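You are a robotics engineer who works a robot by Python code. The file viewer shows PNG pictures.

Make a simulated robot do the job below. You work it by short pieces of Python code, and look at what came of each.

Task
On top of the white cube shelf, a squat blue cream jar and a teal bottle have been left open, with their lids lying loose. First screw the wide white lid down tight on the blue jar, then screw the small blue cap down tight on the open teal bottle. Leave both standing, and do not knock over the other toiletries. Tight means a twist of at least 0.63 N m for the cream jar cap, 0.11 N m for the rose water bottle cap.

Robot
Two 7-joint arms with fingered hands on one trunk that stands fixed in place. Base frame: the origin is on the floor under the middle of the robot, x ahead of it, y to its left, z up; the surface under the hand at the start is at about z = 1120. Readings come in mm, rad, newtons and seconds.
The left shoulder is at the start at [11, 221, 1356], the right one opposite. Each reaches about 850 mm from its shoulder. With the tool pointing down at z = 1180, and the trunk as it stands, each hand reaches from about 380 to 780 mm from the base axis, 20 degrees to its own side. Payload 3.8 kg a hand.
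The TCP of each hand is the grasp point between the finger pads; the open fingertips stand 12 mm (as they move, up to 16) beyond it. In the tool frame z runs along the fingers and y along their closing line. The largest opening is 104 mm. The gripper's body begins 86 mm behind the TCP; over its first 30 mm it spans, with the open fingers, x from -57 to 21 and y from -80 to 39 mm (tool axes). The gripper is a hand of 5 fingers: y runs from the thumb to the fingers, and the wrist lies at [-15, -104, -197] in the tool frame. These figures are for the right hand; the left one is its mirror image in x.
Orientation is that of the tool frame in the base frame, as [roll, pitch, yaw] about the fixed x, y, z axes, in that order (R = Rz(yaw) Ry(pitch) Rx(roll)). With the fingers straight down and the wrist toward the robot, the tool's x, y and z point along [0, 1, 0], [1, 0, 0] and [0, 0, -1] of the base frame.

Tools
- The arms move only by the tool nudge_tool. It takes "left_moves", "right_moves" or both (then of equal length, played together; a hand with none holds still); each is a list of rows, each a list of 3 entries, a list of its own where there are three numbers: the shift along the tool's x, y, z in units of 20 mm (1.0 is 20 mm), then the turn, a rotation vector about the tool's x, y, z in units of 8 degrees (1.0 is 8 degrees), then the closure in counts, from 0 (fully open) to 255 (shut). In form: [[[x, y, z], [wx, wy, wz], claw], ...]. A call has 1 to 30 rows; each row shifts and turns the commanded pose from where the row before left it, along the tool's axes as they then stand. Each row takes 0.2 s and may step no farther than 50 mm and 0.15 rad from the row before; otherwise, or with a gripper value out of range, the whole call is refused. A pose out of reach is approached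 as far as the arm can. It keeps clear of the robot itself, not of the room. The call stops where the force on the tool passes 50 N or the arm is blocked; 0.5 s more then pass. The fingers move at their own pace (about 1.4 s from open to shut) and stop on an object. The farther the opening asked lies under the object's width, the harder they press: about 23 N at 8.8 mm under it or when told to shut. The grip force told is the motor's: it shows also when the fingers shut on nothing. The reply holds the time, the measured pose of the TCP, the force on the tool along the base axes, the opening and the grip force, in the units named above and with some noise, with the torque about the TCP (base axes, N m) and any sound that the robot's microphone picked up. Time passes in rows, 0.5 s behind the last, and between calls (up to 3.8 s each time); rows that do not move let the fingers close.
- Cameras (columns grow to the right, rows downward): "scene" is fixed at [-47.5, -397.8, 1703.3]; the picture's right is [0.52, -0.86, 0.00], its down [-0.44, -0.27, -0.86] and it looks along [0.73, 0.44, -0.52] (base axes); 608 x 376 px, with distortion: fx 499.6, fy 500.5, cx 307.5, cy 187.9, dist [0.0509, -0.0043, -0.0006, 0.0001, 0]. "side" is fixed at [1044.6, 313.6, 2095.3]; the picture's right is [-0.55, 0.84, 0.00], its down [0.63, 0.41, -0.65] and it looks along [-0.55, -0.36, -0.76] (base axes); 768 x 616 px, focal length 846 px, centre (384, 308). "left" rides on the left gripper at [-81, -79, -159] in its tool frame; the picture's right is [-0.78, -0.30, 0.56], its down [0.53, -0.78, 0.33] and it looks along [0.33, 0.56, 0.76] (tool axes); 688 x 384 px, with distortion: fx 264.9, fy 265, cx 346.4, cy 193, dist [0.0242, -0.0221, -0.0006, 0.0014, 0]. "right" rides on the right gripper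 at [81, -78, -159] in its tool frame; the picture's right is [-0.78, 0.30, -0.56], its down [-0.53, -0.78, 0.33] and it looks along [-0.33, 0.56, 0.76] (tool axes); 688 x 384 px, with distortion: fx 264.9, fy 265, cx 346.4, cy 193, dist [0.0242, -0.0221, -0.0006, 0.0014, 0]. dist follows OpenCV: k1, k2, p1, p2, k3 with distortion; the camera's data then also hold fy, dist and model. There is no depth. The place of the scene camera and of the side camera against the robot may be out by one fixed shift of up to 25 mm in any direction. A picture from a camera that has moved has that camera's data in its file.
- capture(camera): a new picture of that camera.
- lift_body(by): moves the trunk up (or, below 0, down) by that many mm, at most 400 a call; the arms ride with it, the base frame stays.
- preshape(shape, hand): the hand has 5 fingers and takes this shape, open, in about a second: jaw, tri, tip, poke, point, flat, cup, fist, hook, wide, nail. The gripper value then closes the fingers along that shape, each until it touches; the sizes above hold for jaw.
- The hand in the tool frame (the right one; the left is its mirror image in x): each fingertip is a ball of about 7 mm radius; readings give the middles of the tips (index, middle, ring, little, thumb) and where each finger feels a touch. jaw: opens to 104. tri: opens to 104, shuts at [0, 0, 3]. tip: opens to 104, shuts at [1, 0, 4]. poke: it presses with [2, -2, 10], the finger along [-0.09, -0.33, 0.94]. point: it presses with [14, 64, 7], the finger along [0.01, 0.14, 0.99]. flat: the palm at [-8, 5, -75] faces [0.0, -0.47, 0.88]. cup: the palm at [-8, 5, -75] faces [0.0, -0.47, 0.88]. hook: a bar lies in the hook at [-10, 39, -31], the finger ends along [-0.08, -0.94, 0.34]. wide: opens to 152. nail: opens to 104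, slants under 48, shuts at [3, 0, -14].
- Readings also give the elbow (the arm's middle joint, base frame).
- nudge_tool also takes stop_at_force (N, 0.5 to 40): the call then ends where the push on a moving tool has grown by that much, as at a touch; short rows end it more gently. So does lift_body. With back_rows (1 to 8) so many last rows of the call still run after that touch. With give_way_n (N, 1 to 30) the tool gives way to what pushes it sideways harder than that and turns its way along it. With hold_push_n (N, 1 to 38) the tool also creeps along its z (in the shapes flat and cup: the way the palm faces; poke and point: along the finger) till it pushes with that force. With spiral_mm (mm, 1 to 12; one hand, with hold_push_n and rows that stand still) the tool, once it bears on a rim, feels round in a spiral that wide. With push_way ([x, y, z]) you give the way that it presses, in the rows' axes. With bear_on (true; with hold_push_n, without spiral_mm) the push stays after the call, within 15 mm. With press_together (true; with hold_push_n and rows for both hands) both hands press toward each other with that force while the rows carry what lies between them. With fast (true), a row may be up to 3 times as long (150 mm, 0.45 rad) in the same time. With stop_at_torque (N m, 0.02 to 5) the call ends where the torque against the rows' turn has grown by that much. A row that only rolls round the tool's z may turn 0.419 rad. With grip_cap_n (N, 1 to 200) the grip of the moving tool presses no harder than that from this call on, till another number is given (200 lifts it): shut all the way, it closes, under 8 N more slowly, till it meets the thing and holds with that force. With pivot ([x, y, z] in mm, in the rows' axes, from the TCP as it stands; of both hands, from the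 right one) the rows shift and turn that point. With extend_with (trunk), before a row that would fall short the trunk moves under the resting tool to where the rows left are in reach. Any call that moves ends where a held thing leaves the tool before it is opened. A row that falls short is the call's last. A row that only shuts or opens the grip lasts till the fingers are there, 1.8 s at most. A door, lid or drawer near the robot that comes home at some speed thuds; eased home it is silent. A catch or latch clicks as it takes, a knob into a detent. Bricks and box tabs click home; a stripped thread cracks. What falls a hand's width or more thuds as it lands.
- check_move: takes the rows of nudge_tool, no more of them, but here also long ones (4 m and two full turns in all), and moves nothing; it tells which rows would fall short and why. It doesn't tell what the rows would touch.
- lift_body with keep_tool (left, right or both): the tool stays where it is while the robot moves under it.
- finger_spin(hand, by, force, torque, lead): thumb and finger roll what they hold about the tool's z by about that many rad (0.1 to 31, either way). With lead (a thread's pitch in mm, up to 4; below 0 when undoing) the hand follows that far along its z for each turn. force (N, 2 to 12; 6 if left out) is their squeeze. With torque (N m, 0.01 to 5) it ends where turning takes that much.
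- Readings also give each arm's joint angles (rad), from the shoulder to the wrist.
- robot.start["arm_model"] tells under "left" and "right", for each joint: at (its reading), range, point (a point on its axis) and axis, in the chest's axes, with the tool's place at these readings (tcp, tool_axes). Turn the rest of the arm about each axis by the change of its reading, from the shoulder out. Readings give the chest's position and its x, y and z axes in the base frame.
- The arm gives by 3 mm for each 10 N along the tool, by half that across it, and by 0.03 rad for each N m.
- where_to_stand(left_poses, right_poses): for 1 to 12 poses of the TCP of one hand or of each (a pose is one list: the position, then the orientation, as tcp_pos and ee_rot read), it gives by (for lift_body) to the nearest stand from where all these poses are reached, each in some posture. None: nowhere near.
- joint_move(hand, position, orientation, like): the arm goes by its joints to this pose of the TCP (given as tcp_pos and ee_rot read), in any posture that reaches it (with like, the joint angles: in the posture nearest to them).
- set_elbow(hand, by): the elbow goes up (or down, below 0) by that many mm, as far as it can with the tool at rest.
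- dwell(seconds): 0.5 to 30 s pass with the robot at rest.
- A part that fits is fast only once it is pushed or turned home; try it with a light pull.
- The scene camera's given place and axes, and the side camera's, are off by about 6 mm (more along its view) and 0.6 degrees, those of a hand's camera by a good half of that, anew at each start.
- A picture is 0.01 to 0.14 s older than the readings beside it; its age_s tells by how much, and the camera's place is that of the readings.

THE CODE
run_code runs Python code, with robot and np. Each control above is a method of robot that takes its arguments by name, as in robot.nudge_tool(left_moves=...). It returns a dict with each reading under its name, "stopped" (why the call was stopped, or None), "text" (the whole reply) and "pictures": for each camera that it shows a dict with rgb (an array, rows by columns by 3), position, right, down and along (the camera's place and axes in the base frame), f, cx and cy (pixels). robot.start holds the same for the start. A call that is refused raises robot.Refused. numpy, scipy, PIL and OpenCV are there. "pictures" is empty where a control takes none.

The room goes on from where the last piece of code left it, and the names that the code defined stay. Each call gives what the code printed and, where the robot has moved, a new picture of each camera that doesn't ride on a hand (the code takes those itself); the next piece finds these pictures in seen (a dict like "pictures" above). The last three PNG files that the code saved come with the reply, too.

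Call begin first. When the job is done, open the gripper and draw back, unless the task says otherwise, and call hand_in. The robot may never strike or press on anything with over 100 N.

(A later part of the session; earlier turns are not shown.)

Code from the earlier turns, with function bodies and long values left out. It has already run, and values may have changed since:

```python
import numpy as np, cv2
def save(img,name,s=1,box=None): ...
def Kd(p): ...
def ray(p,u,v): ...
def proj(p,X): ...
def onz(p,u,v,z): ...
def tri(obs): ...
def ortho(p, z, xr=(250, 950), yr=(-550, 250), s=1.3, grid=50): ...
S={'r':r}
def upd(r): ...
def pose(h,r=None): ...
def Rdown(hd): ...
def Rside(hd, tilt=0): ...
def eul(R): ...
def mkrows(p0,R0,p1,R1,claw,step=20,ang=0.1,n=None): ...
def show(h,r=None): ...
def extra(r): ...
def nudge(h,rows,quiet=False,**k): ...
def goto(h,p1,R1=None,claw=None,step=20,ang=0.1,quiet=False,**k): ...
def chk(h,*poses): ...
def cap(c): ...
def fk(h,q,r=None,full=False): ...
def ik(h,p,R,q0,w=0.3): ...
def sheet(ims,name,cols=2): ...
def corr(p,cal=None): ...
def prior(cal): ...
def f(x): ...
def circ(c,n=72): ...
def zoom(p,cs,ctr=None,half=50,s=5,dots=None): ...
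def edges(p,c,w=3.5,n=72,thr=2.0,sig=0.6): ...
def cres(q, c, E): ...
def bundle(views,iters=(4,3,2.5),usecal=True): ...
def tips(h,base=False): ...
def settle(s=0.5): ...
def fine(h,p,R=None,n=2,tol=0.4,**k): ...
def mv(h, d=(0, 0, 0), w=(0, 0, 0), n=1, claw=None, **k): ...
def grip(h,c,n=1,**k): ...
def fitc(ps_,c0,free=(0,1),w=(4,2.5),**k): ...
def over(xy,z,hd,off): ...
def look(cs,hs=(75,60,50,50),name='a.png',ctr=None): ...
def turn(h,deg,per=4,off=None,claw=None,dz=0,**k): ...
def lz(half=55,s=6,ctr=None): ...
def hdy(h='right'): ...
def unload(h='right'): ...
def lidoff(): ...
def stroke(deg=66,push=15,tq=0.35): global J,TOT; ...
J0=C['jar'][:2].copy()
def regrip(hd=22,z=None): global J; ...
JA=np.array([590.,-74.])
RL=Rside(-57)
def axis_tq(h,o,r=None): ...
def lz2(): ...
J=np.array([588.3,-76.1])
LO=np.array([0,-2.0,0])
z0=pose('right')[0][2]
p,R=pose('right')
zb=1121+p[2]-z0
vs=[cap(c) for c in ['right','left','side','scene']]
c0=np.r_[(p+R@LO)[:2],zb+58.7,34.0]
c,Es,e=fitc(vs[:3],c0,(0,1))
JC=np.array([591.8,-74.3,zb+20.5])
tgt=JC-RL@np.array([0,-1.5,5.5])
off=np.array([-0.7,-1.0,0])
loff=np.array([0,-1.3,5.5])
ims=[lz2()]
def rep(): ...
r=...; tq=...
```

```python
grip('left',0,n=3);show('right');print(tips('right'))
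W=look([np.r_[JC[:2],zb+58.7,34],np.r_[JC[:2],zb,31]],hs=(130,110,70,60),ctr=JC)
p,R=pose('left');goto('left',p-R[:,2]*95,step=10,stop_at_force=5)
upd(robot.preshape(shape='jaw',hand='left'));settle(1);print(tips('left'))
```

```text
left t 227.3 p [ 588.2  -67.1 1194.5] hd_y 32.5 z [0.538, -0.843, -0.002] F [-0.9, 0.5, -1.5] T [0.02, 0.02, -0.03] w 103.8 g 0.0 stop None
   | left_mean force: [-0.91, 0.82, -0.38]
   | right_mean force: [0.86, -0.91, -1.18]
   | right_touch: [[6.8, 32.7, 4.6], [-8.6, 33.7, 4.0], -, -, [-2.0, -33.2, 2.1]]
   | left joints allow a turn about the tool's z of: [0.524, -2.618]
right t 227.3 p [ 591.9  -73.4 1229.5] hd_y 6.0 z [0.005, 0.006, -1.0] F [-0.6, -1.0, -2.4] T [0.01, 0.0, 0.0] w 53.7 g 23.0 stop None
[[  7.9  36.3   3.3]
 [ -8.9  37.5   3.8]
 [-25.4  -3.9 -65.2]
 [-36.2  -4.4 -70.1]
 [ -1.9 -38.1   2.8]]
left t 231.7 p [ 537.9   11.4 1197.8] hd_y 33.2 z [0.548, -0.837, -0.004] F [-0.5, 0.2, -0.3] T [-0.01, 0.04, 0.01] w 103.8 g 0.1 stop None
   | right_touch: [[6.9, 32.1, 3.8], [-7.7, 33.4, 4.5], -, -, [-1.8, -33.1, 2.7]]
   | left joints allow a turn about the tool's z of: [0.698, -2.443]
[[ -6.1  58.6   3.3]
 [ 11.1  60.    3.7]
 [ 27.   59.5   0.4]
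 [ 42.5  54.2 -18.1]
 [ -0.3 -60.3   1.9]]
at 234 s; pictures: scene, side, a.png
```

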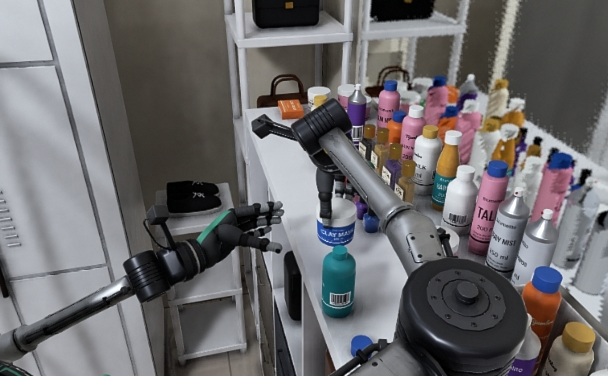

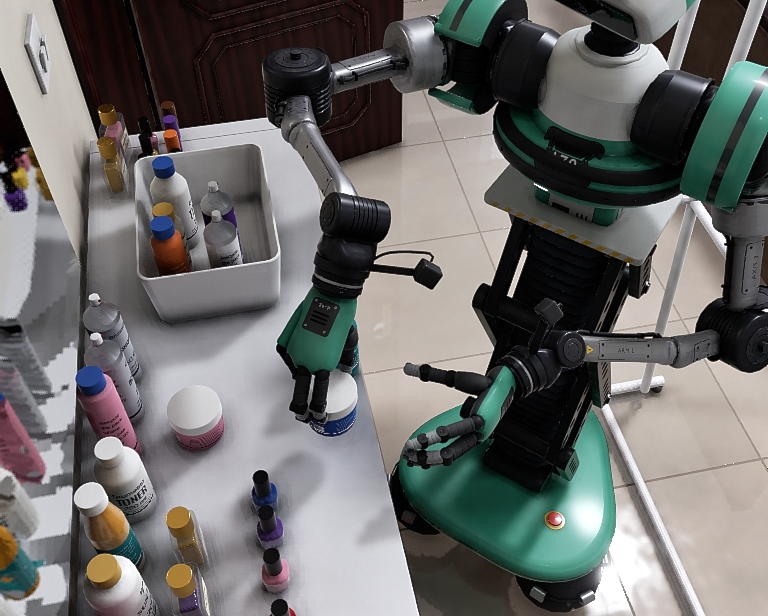

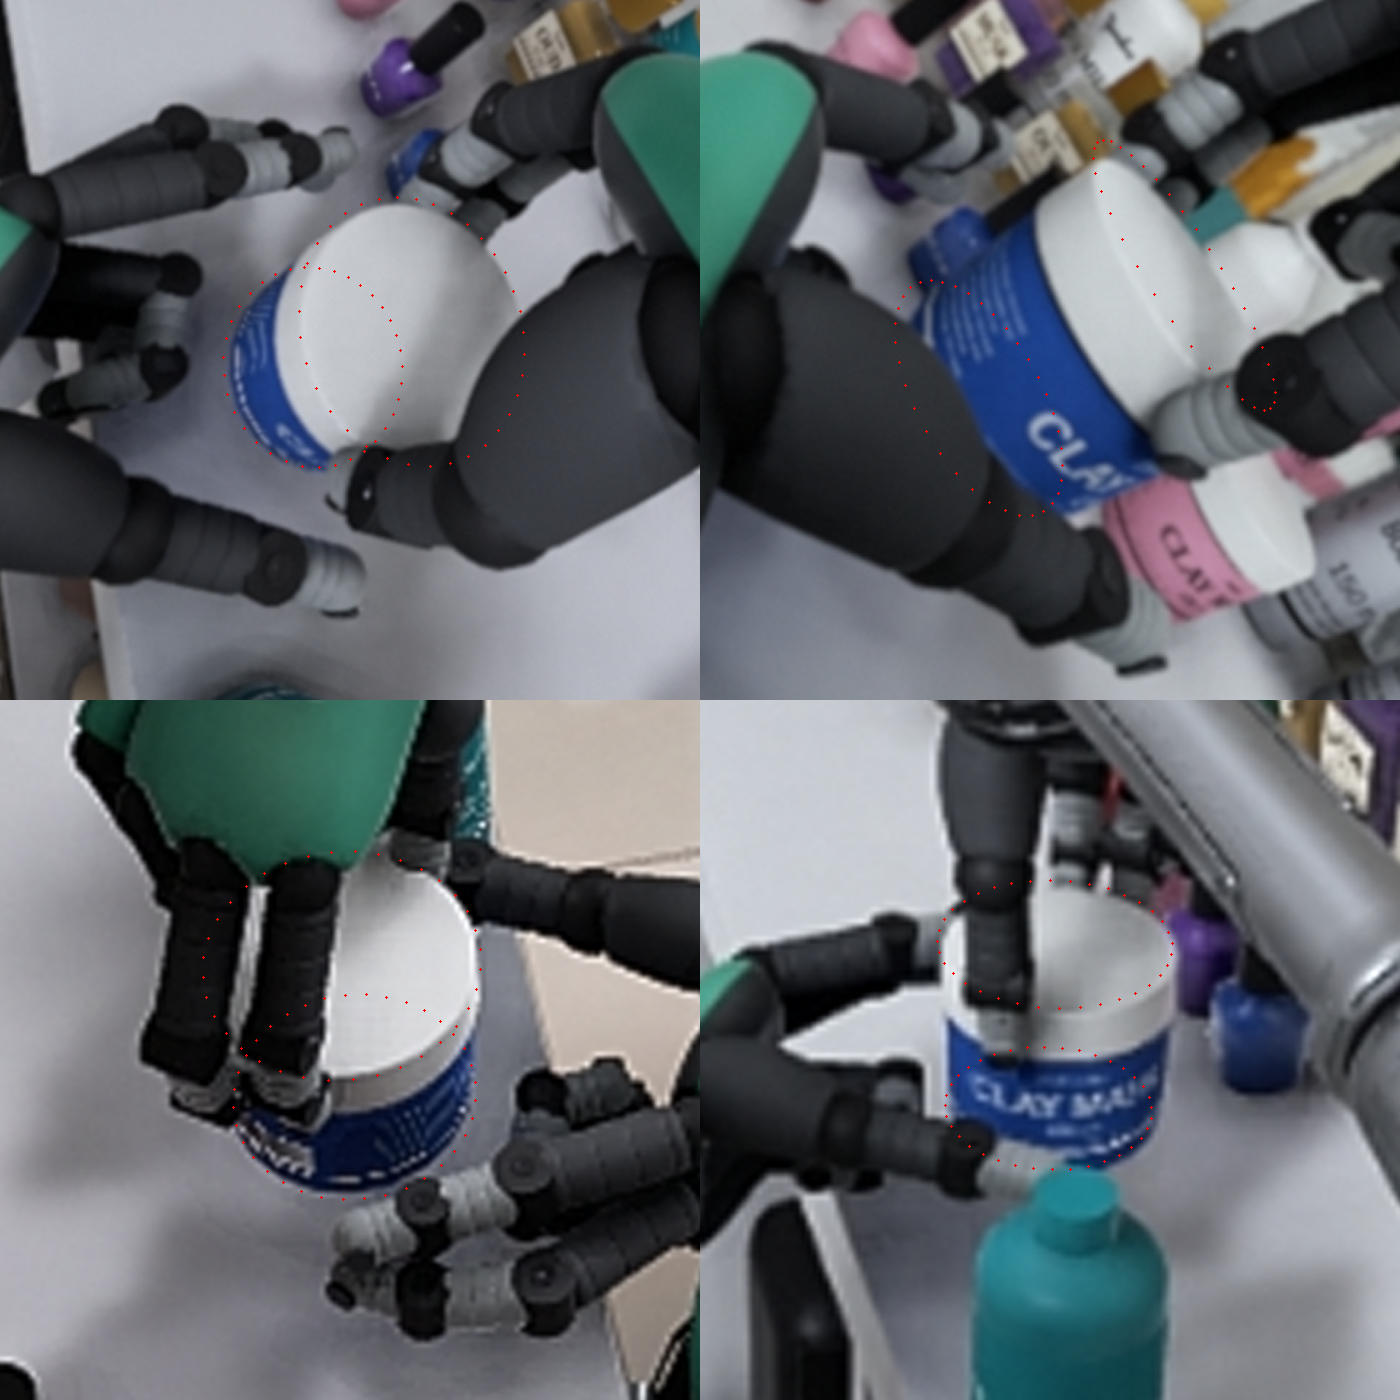

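```python
def toolmap(v,p,R,x=0,yr=(-90,90),zr=(-140,50),s=4):
    H=int((yr[1]-yr[0])*s);Wd=int((zr[1]-zr[0])*s);ii,jj=np.mgrid[0:H,0:Wd]
    X=np.stack([np.full(ii.shape,x),yr[1]-ii/s,zr[0]+jj/s],-1).reshape(-1,3)@R.T+p
    uv=proj(corr(v),X).reshape(H,Wd,2).astype(np.float32);im=cv2.remap(v['rgb'],uv[...,0],uv[...,1],cv2.INTER_CUBIC).copy()
    im=(255*(im/255.)**0.7).astype(np.uint8)
    for y in range(-80,90,20): i=int((yr[1]-y)*s);cv2.line(im,(0,i),(Wd,i),(255,255,0),1);cv2.putText(im,str(y),(2,i-2),0,0.45,(255,0,0),1)
    for z in range(-140,50,20): j=int((z-zr[0])*s);cv2.line(im,(j,0),(j,H),(255,255,0),1);cv2.putText(im,str(z),(j+2,12),0,0.45,(255,0,0),1)
    return im
pL,RLm=W['left']['pose']
sheet([toolmap(W['right'],pL,RLm,-5),toolmap(W['side'],pL,RLm,-5)],'a.png',2)
off=np.array([-1.5,-1.0,0])
goto('right',*over(J0+[2,0],1183,6,off),step=6,quiet=True)
r=goto('right',*over(J0+[2,0],1168,6,off),step=1,stop_at_force=3)
grip('right',30,n=3,quiet=True)
mv('right',(0,0,30),n=5);settle()
vs=[cap(c) for c in ['right','left','side','scene']]
c,Es,e=fitc(vs[:3],np.r_[J0+[2,0],1179.7,34.0],(0,1,2));print(c,e)
sheet([zoom(v,[c],half=h_,s=300/h_) for v,h_ in zip(vs,[75,70,50,50])],'b.png',2)
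```

```text
right t 238.1 p [ 588.8  -76.3 1176.8] hd_y 6.1 z [-0.001, -0.001, -1.0] F [-0.3, 0.4, -1.4] T [0.01, 0.01, -0.01] w 53.8 g 22.9 stop stopped in row 11 (right hand): the force on the tool changed by as much as was asked; the commanded pose now lies on the row's line, as far along as the tool got
   | right_touch: [[6.6, 31.2, 4.3], [-8.5, 33.4, 3.8], -, -, [-1.3, -33.2, 2.9]]
   | right joints allow a turn about the tool's z of: [1.571, -0.524]
   | stopped in row 11 (right hand): the force on the tool changed by as much as was asked; the commanded pose now lies on the row's line, as far along as the tool got
right t 241.4 p [ 589.5  -76.7 1205.8] hd_y 6.1 z [-0.001, -0.001, -1.0] F [-0.2, -0.5, -0.4] T [0.02, -0.02, 0.05] w 93.3 g 0.0 stop None
   | right joints allow a turn about the tool's z of: [1.571, -0.524]
[ 586.64  -77.77 1178.62   34.  ] 0.3705714944068723
at 242 s; pictures: scene, side, a.png, b.png
```

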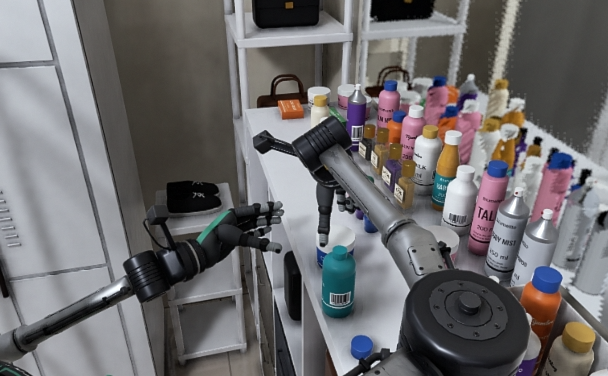

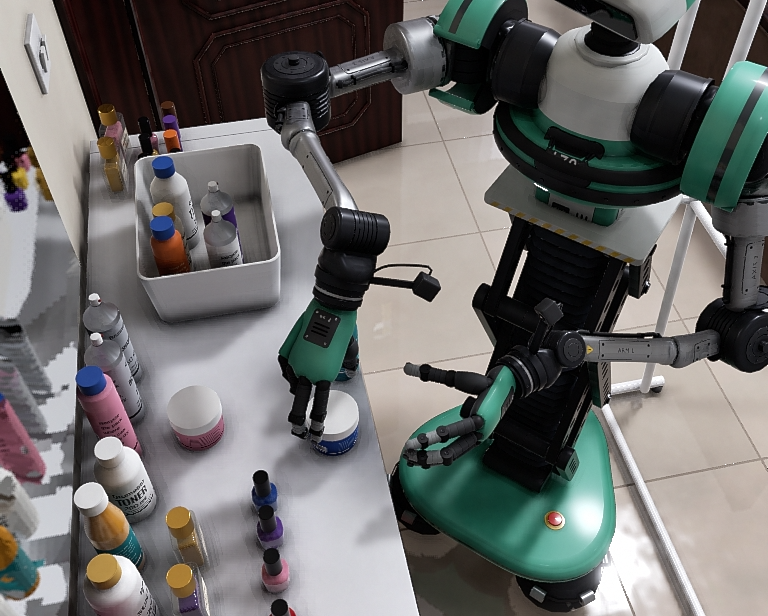

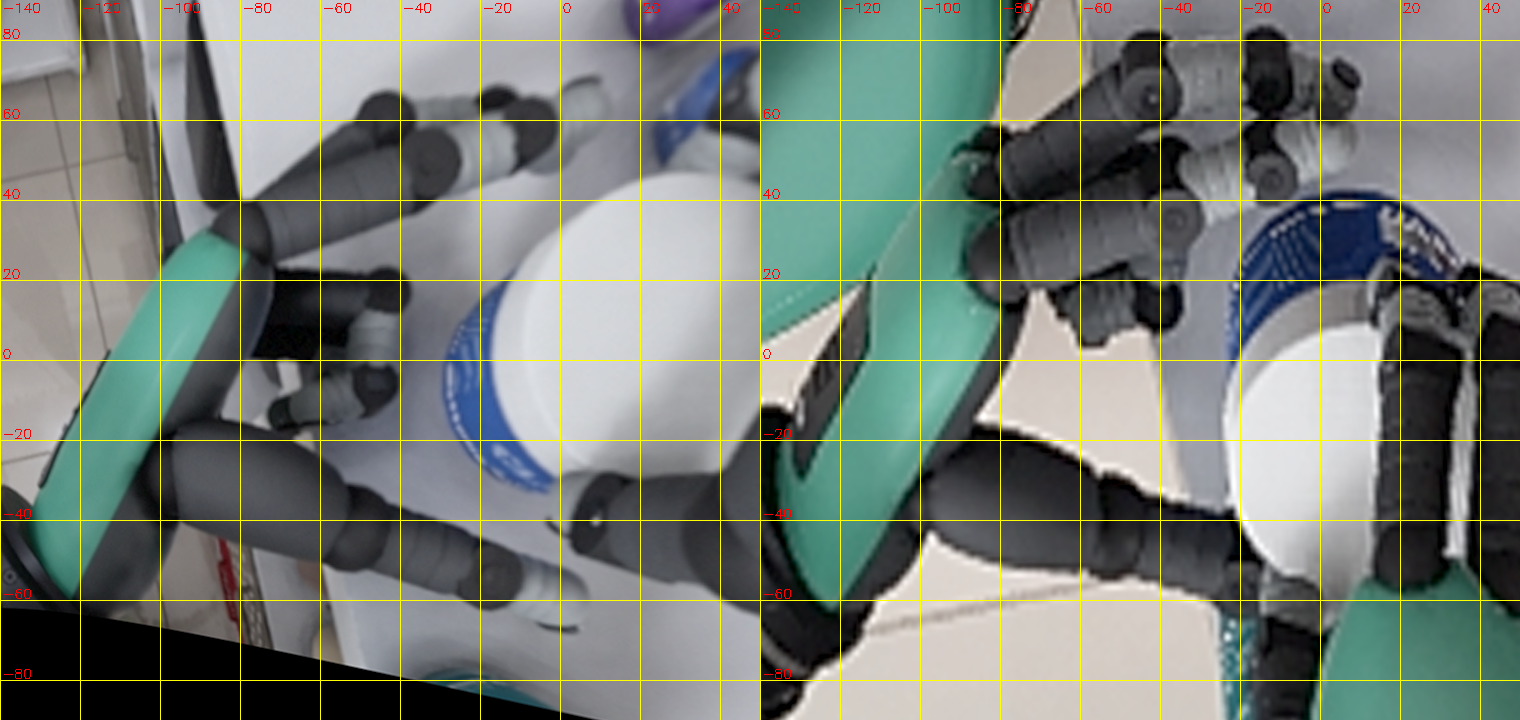

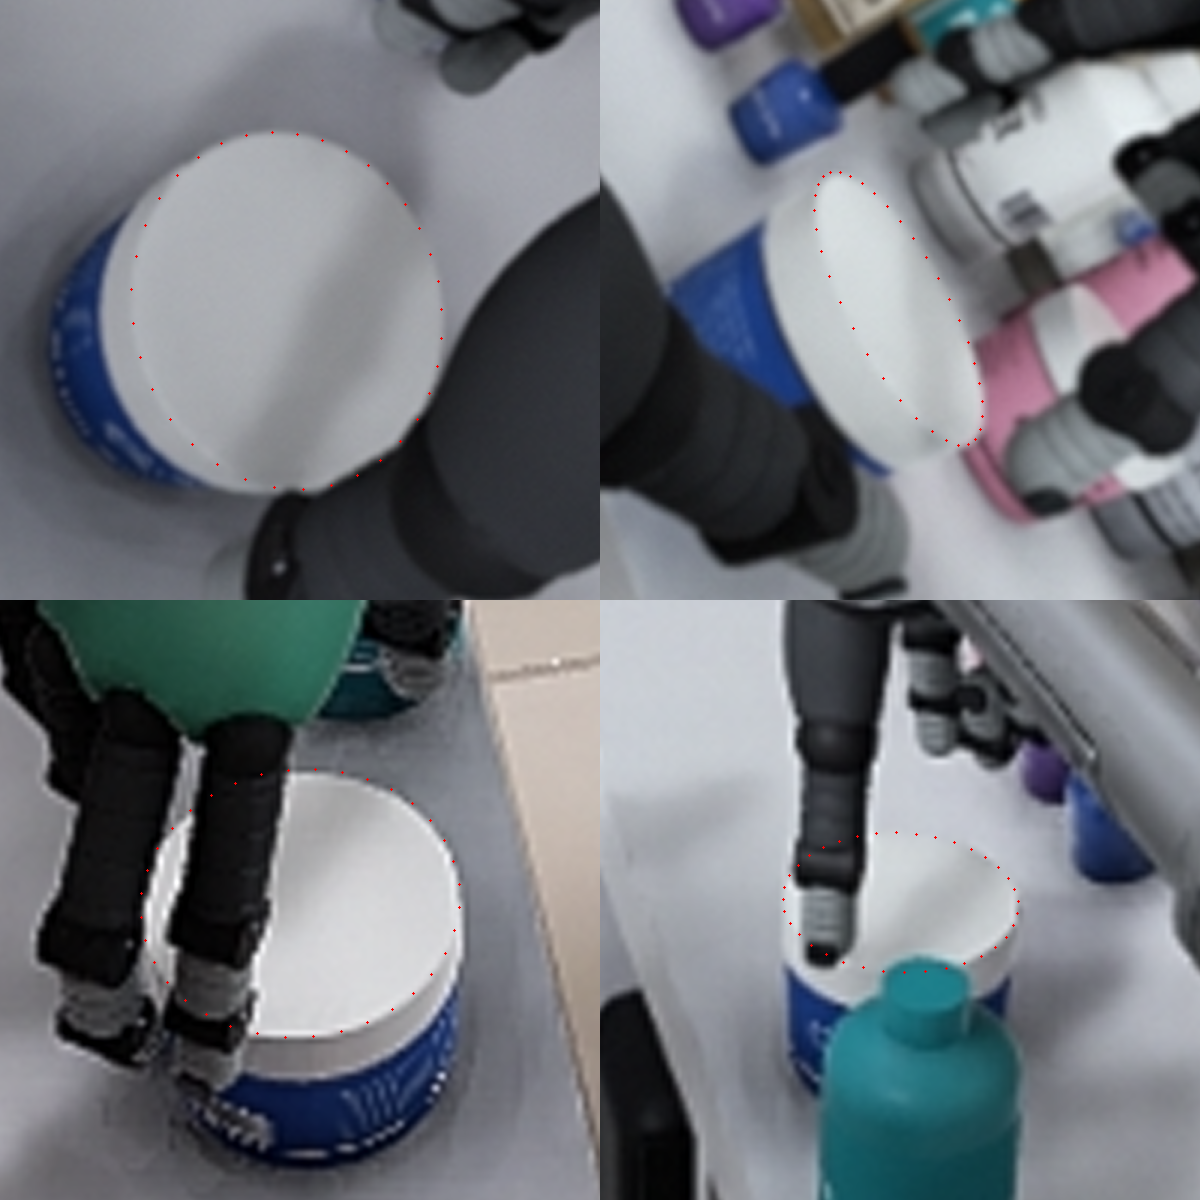

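```python
J=np.array([586.8,-77.3]);LO=np.array([0,-2.0,0])
goto('right',*over(J,1192,6,LO),claw=45,step=5,quiet=True)
goto('right',*over(J,1176.3,6,LO),step=3,quiet=True)
fine('right',*over(J,1176.3,6,LO),n=2,tol=0.9)
grip('right',255,n=2,grip_cap_n=10,quiet=True);grip('right',255,n=3,grip_cap_n=200);z0=pose('right')[0][2]
goto('right',*over(JA,1232,6,LO),step=6,quiet=True)
goto('right',*over(JA,1232,26,LO),ang=0.07)
settle()
p,R=pose('right');zb=1121+p[2]-z0
vs=[cap(c) for c in ['right','left','side']]
c,Es,e=fitc(vs,np.r_[(p+R@LO)[:2],zb+58.3,34.0],(0,1));off=R.T@(c[:3]-p);off[2]=0;print(c,e,off)
JC=np.r_[c[:2],zb+18.0]
tgt=JC-RL@np.array([0,-0.5,-18])
r=goto('left',tgt-RL[:,2]*35,RL,step=8,stop_at_force=3,quiet=True)
if not r['stopped']: r=goto('left',tgt,RL,step=3,stop_at_force=2.5)
fine('left',tgt,RL,n=1,tol=1.0);print(tgt)
W=look([np.r_[JC[:2],zb+58.3,34]],hs=(130,110,70,60),ctr=JC)
```

```text
right t 245.9 p [ 589.2  -76.  1177.3] hd_y 6.1 z [-0.004, -0.0, -1.0] F [-0.2, 0.4, 0.4] T [-0.02, 0.01, -0.02] w 85.9 g 0.2 stop None
right t 248.4 p [ 589.1  -75.8 1177. ] hd_y 6.3 z [-0.002, -0.0, -1.0] F [-0.9, 0.9, -0.5] T [0.01, -0.03, 0.06] w 56.0 g 23.2 stop None
   | left_mean force: [0.01, -0.17, 0.11]
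   | right_mean force: [-0.21, 0.25, 0.36]
   | right_touch: [[6.2, 31.8, 5.0], [-8.7, 32.2, 3.5], -, -, [0.1, -34.1, 1.8]]
   | right joints allow a turn about the tool's z of: [1.571, -0.524]
right t 252.2 p [ 591.6  -71.9 1231.6] hd_y 25.9 z [0.004, -0.006, -1.0] F [-0.2, 0.6, -1.1] T [0.02, -0.02, 0.02] w 54.9 g 23.1 stop None
   | right_touch: [[6.8, 30.2, 4.0], [-8.7, 31.7, 3.4], -, -, [-0.8, -34.2, 1.4]]
   | right joints allow a turn about the tool's z of: [1.92, -0.175]
[ 591.5   -75.66 1233.9    34.  ] 0.37305572143167576 [-3.26 -1.67  0.  ]
left t 259.5 p [ 603.1  -92.5 1192.5] hd_y 33.2 z [0.547, -0.837, 0.001] F [0.3, -0.1, 0.0] T [0.0, 0.01, -0.03] w 104.0 g 0.1 stop None
   | right_touch: [[7.6, 31.1, 4.3], [-7.9, 32.1, 4.0], -, -, [0.3, -33.9, 1.6]]
   | left joints allow a turn about the tool's z of: [0.349, -2.793]
left t 260.2 p [ 600.5  -89.7 1194.7] hd_y 33.2 z [0.547, -0.837, -0.001] F [-0.3, 0.6, -0.3] T [0.04, 0.02, 0.0] w 104.0 g 0.0 stop None
[ 601.72  -90.48 1193.6 ]
at 260 s; pictures: scene, side, a.png
```

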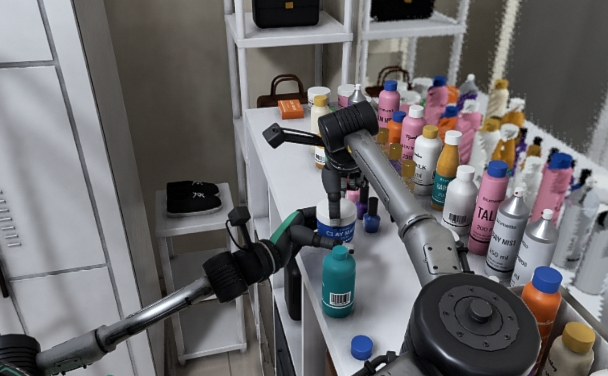

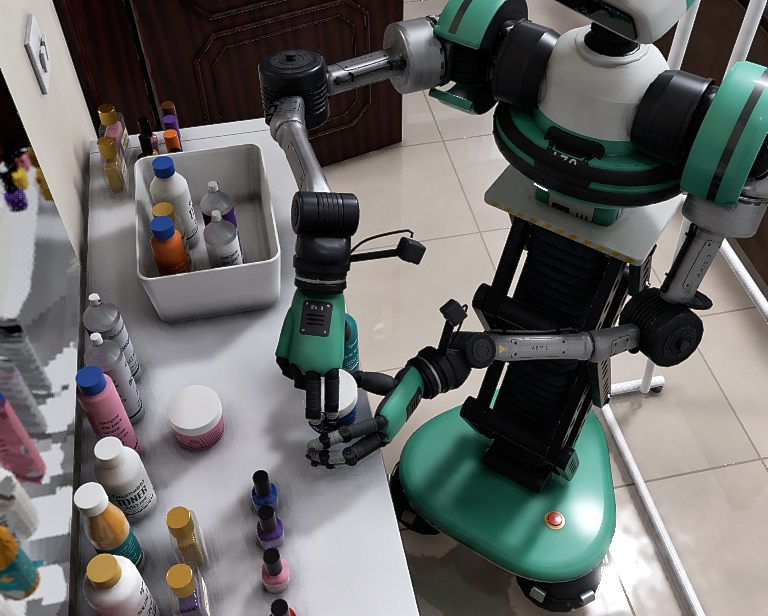

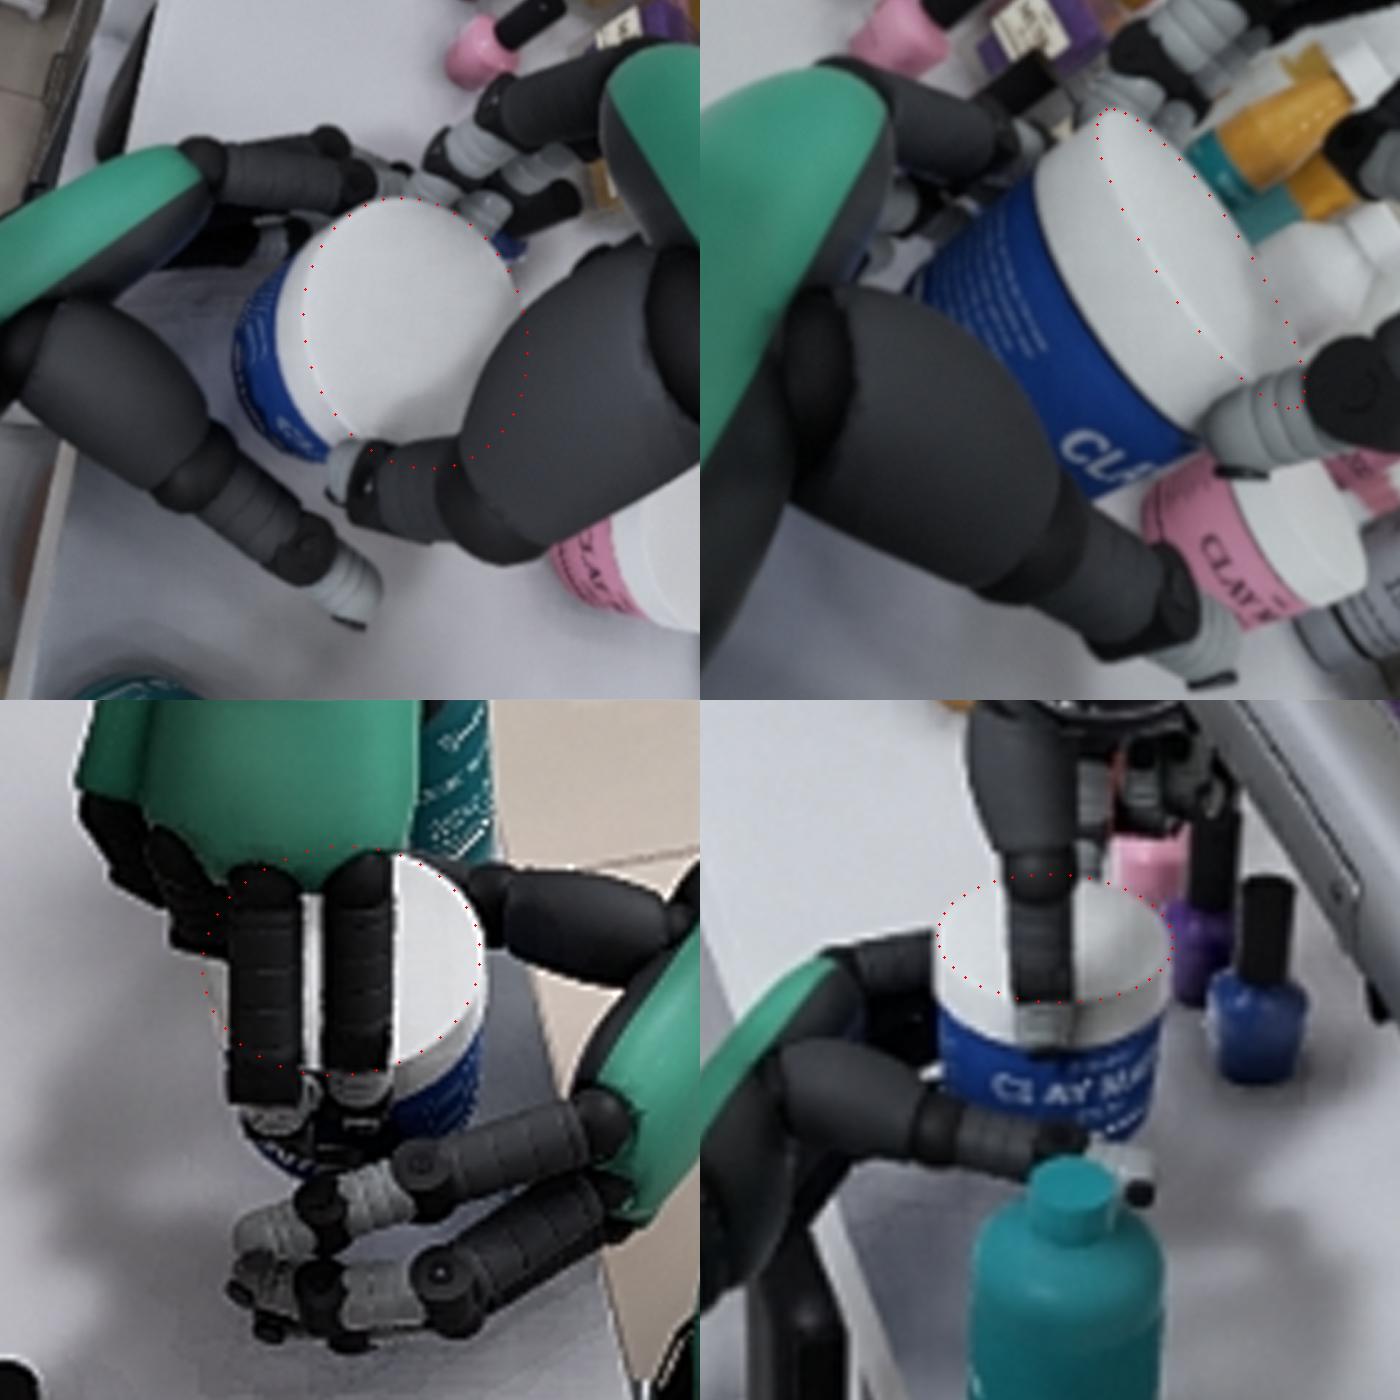

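```python
mv('left',(0,0,-1),quiet=True)
grip('left',255,n=4,grip_cap_n=8);show('right');print(tips('left'),tips('right'))
W=look([np.r_[JC[:2],zb+58.3,34]],hs=(130,110,70,60),ctr=JC)
```

```text
left t 263.4 p [ 600.4  -89.6 1192.3] hd_y 33.1 z [0.546, -0.838, 0.001] F [0.5, -0.7, 0.9] T [0.0, 0.01, -0.01] w 44.3 g 8.0 stop None
   | left_mean force: [0.19, 0.08, -0.04]
   | left_touch: [[-7.0, 27.5, -1.7], [11.0, 24.5, 1.6], -, -, [0.0, -28.2, -5.7]]
   | right_mean force: [-0.25, 0.11, -1.42]
   | right_touch: [[6.9, 31.3, 4.1], [-8.1, 32.0, 4.5], -, -, [0.8, -33.6, 2.5]]
   | left joints allow a turn about the tool's z of: [0.349, -2.793]
right t 263.4 p [ 591.6  -71.7 1231.8] hd_y 25.7 z [0.003, -0.004, -1.0] F [-0.8, 0.8, -1.2] T [0.05, -0.01, -0.01] w 53.6 g 22.9 stop None
[[ -6.6  31.1   4. ]
 [ 11.2  27.9   3.6]
 [ 27.4  24.8  -0.2]
 [ 42.6  26.1 -12.1]
 [  0.6 -30.9   3. ]] [[  9.3  35.4   4.3]
 [ -7.7  36.6   4. ]
 [-25.6  -3.9 -65.8]
 [-36.9  -4.7 -69.6]
 [  0.2 -38.5   2.7]]
at 263 s; pictures: scene, side, a.png
```

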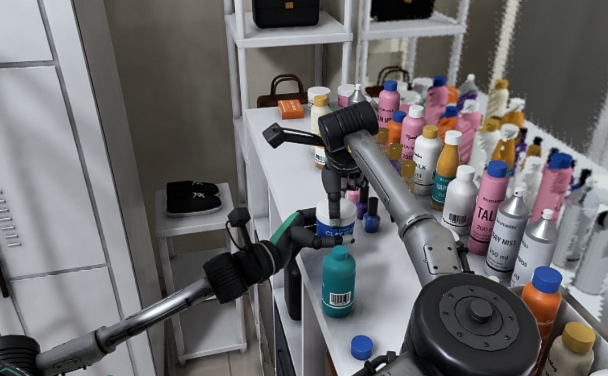

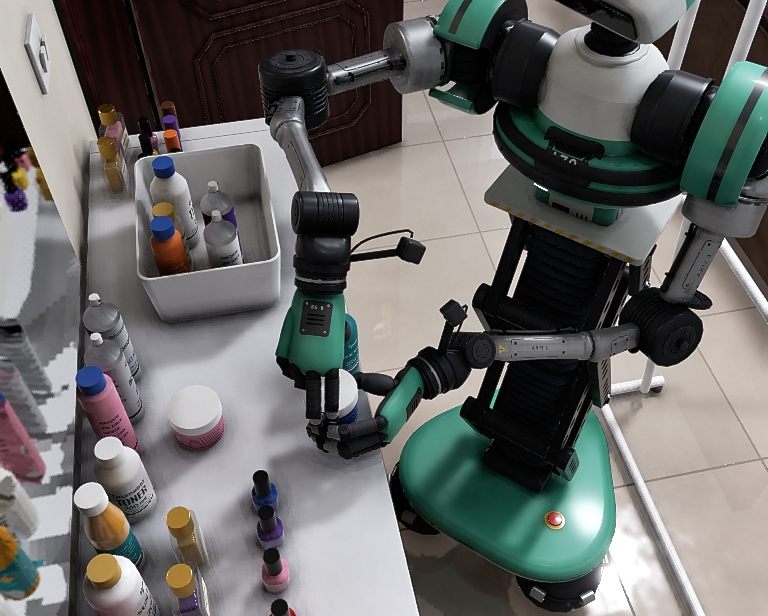

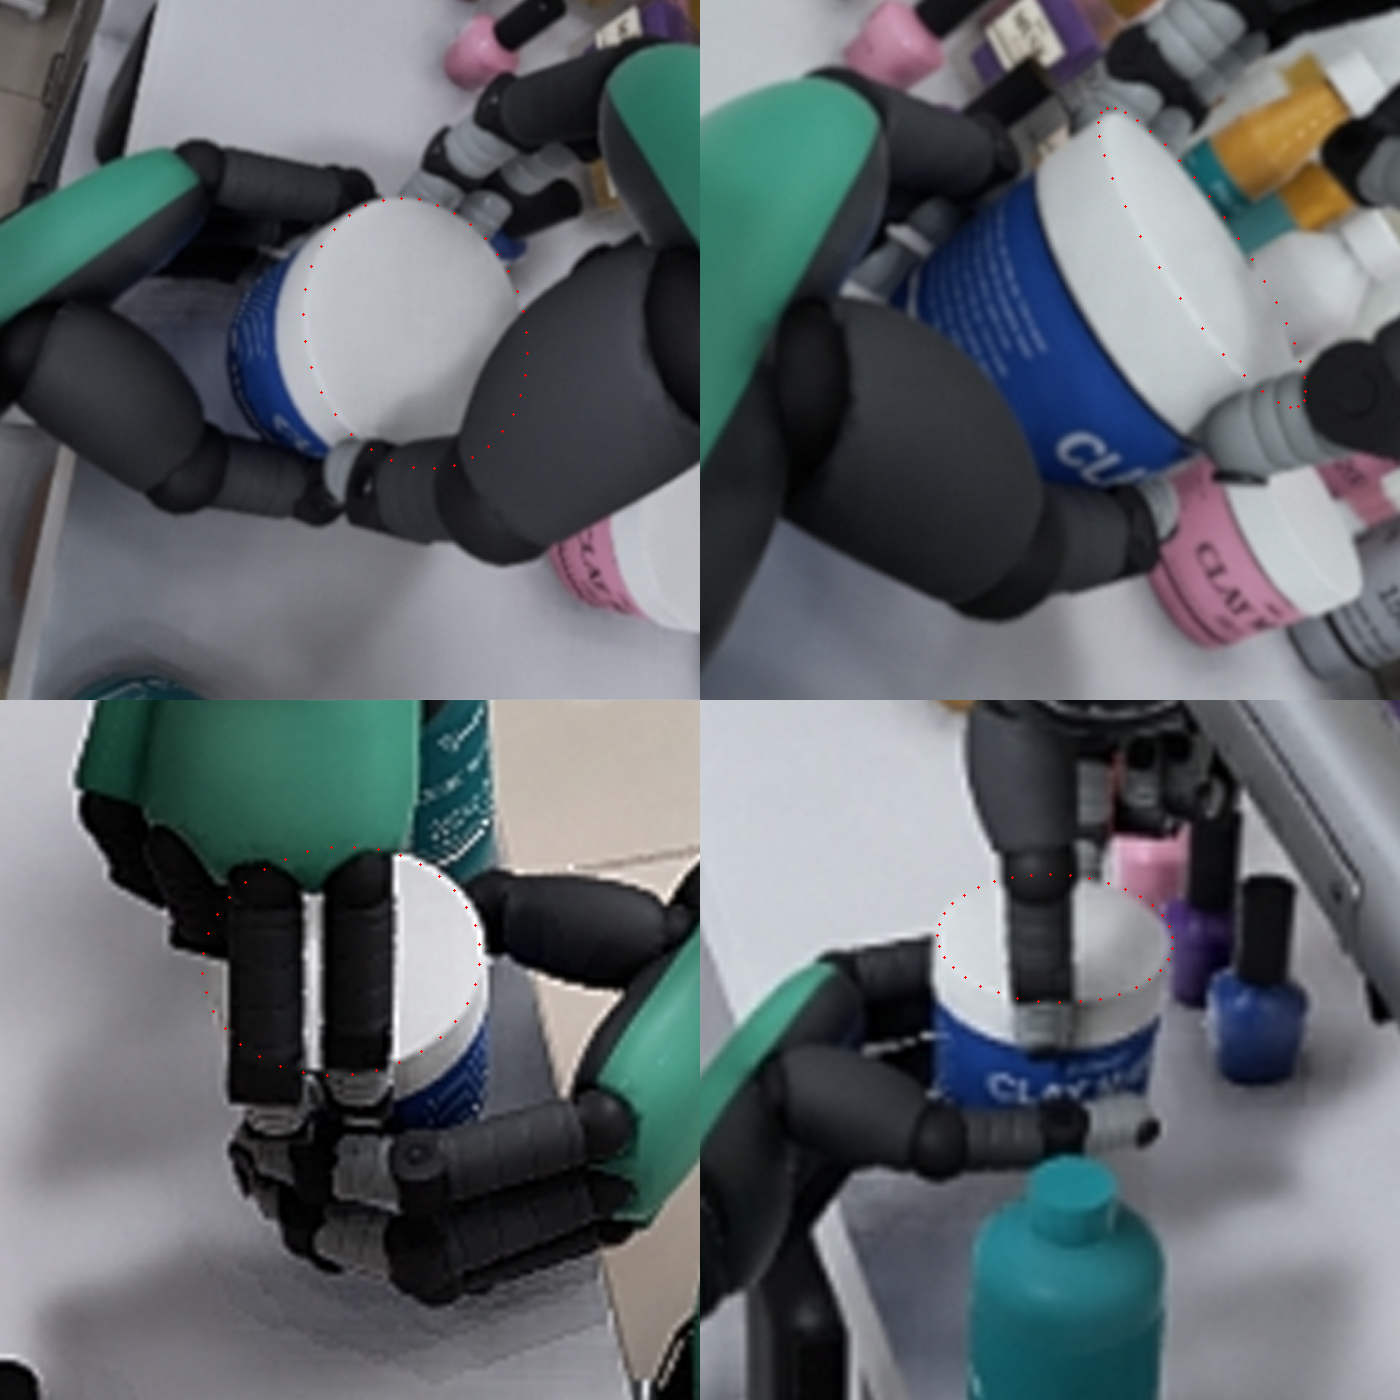

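```python
grip('left',0,n=3,quiet=True)
p,R=pose('left');r=goto('left',p+R[:,2]*11+[0,0,0.5],step=2,stop_at_force=2.5)
grip('left',255,n=4,grip_cap_n=8);show('right');print(tips('left'),tips('right'))
W=look([np.r_[JC[:2],zb+58.3,34]],hs=(130,110,70,60),ctr=JC)
```

```text
left t 270.8 p [ 607.2  -99.7 1193.8] hd_y 33.2 z [0.547, -0.837, -0.0] F [-1.0, 0.2, -0.4] T [-0.01, 0.01, -0.01] w 96.9 g 0.1 stop None
   | right_touch: [[7.6, 31.6, 4.4], [-8.2, 31.8, 4.5], -, -, [-0.6, -34.0, 2.5]]
   | left joints allow a turn about the tool's z of: [0.349, -2.793]
left t 273.9 p [ 607.4  -99.8 1193.9] hd_y 33.2 z [0.547, -0.837, -0.0] F [0.2, -0.8, 0.4] T [0.02, -0.01, -0.03] w 37.9 g 7.9 stop None
   | left_mean force: [0.19, 0.18, 0.08]
   | left_touch: [[-8.2, 31.5, -22.4], [10.9, 27.4, -15.3], -, -, [-0.7, -31.1, -27.5]]
   | right_mean force: [-0.32, -0.18, -1.54]
   | right_touch: [[7.2, 30.9, 4.2], [-7.1, 31.5, 4.1], -, -, [0.3, -33.4, 2.1]]
   | left joints allow a turn about the tool's z of: [0.349, -2.793]
right t 273.9 p [ 591.6  -72.  1231.7] hd_y 25.7 z [0.002, -0.005, -1.0] F [0.0, -0.4, -1.2] T [0.0, 0.02, 0.01] w 53.9 g 23.3 stop None
[[ -6.3  30.2   3.8]
 [ 11.5  16.9   3.9]
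 [ 27.6  18.1   1.4]
 [ 43.   18.8 -12.4]
 [ -1.  -31.1   3.3]] [[  9.3  35.4   4.3]
 [ -7.7  36.6   4. ]
 [-25.6  -3.9 -65.8]
 [-36.9  -4.7 -69.6]
 [  1.3 -39.1   2.3]]
at 274 s; pictures: scene, side, a.png
```

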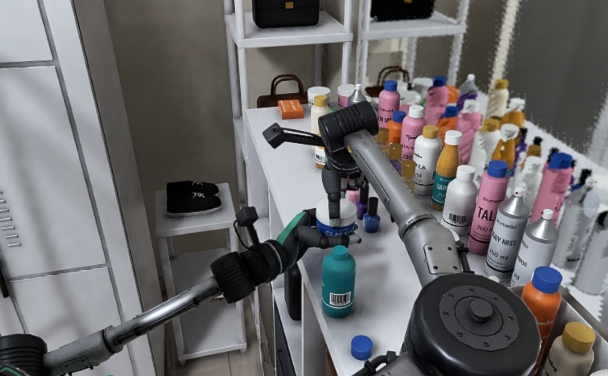

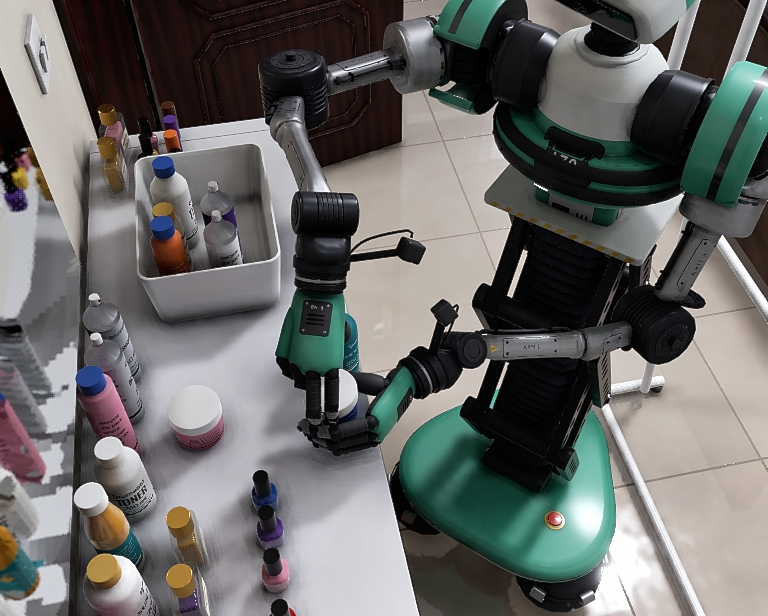

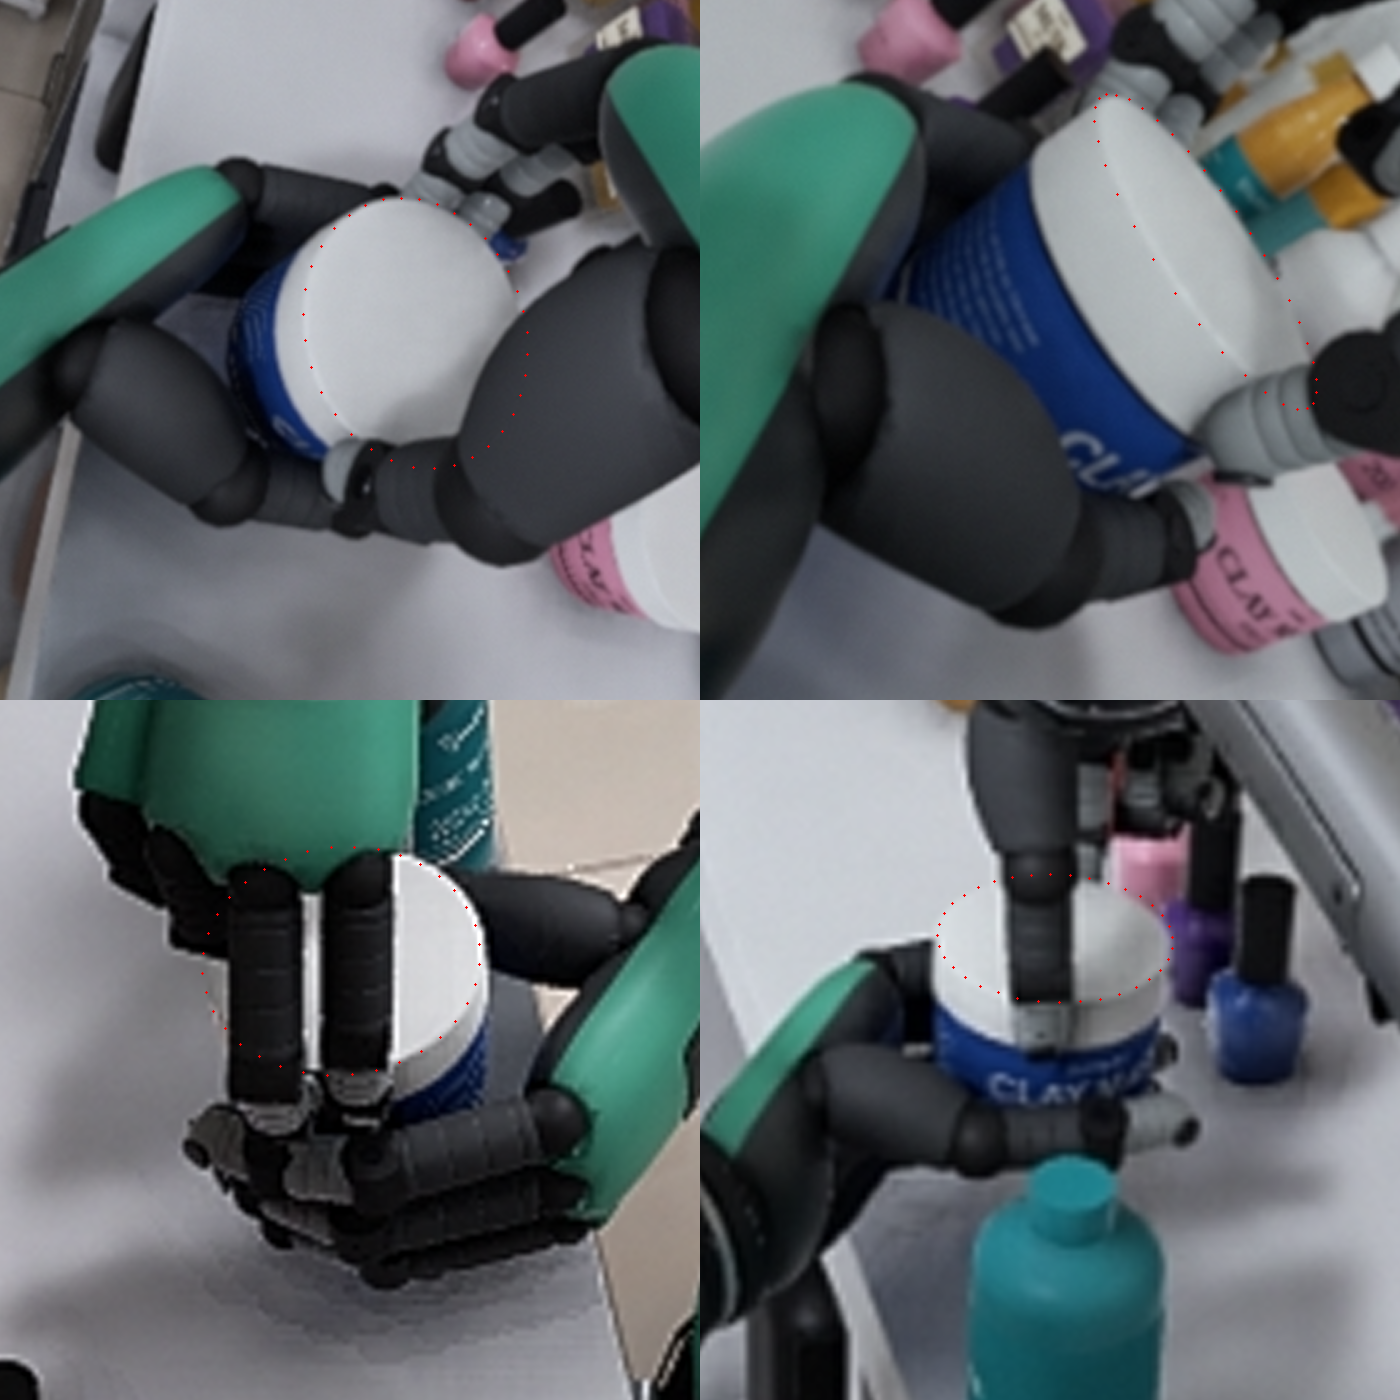

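```python
grip('left',255,n=5,grip_cap_n=200);show('right')
off=np.array([-1.0,-1.5,0]);loff=np.array([0,0,-29.])
ims=[lz2()]
turn('right',6,per=2,off=off,quiet=True,stop_at_torque=0.7);tq=rep()
for i in range(7):
    r=turn('right',3 if tq<0.62 else 2.5,per=1.5,off=off,quiet=True,stop_at_torque=max(0.1,0.92-tq));t2=rep()
    if t2>0.79 or r['stopped'] or t2<tq-0.07: break
    tq=t2
extra(S['r']);ims.append(lz2());sheet(ims,'a.png',2)
```

```text
left t 275.0 p [ 607.3 -100.1 1193.8] hd_y 33.3 z [0.549, -0.836, -0.001] F [-0.2, -1.2, -0.3] T [-0.03, 0.03, 0.1] w 33.4 g 22.9 stop None
   | left_mean force: [-0.49, -1.13, -0.06]
   | left_touch: [[-8.5, 32.5, -24.0], [11.0, 29.0, -16.5], -, -, [0.8, -29.5, -25.0]]
   | right_mean force: [0.35, 1.11, -1.42]
   | right_touch: [[6.2, 31.7, 4.0], [-7.7, 32.1, 4.0], -, -, [0.2, -34.2, 2.7]]
   | left joints allow a turn about the tool's z of: [0.349, -2.793]
right t 275.0 p [ 591.9  -71.6 1231.9] hd_y 25.6 z [0.006, -0.003, -1.0] F [0.3, 1.9, -0.5] T [0.05, -0.08, -0.06] w 53.5 g 22.5 stop None
t 276.0 hd 20.1  Tr 0.23 Tl -0.23 [-1.5, 2.4, -0.2] None
t 276.7 hd 17.3  Tr 0.40 Tl -0.43 [-0.2, 2.8, -1.4] None
t 277.5 hd 15.0  Tr 0.64 Tl -0.64 [-2.2, 3.3, -0.4] None
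t 278.2 hd 12.7  Tr 0.66 Tl -0.63 [-1.7, 3.8, 0.2] None
t 279.1 hd 10.3  Tr 0.70 Tl -0.63 [-1.3, 4.2, 0.0] None
t 279.8 hd 7.7  Tr 0.72 Tl -0.73 [-2.0, 4.3, -1.0] None
t 280.5 hd 5.3  Tr 0.69 Tl -0.69 [-3.3, 3.1, 0.4] None
t 281.1 hd 2.8  Tr 0.73 Tl -0.71 [-3.7, 3.5, 0.5] None
   | left_touch: [[-9.4, 32.1, -41.7], [10.8, 31.5, -42.4], -, -, [-0.6, -29.3, -29.3]]
   | right_touch: [[7.6, 29.3, 4.6], [-6.8, 31.0, 4.2], -, -, [0.0, -34.5, 1.7]]
   | right joints allow a turn about the tool's z of: [1.571, -0.524]
at 281 s; pictures: scene, side, a.png
```

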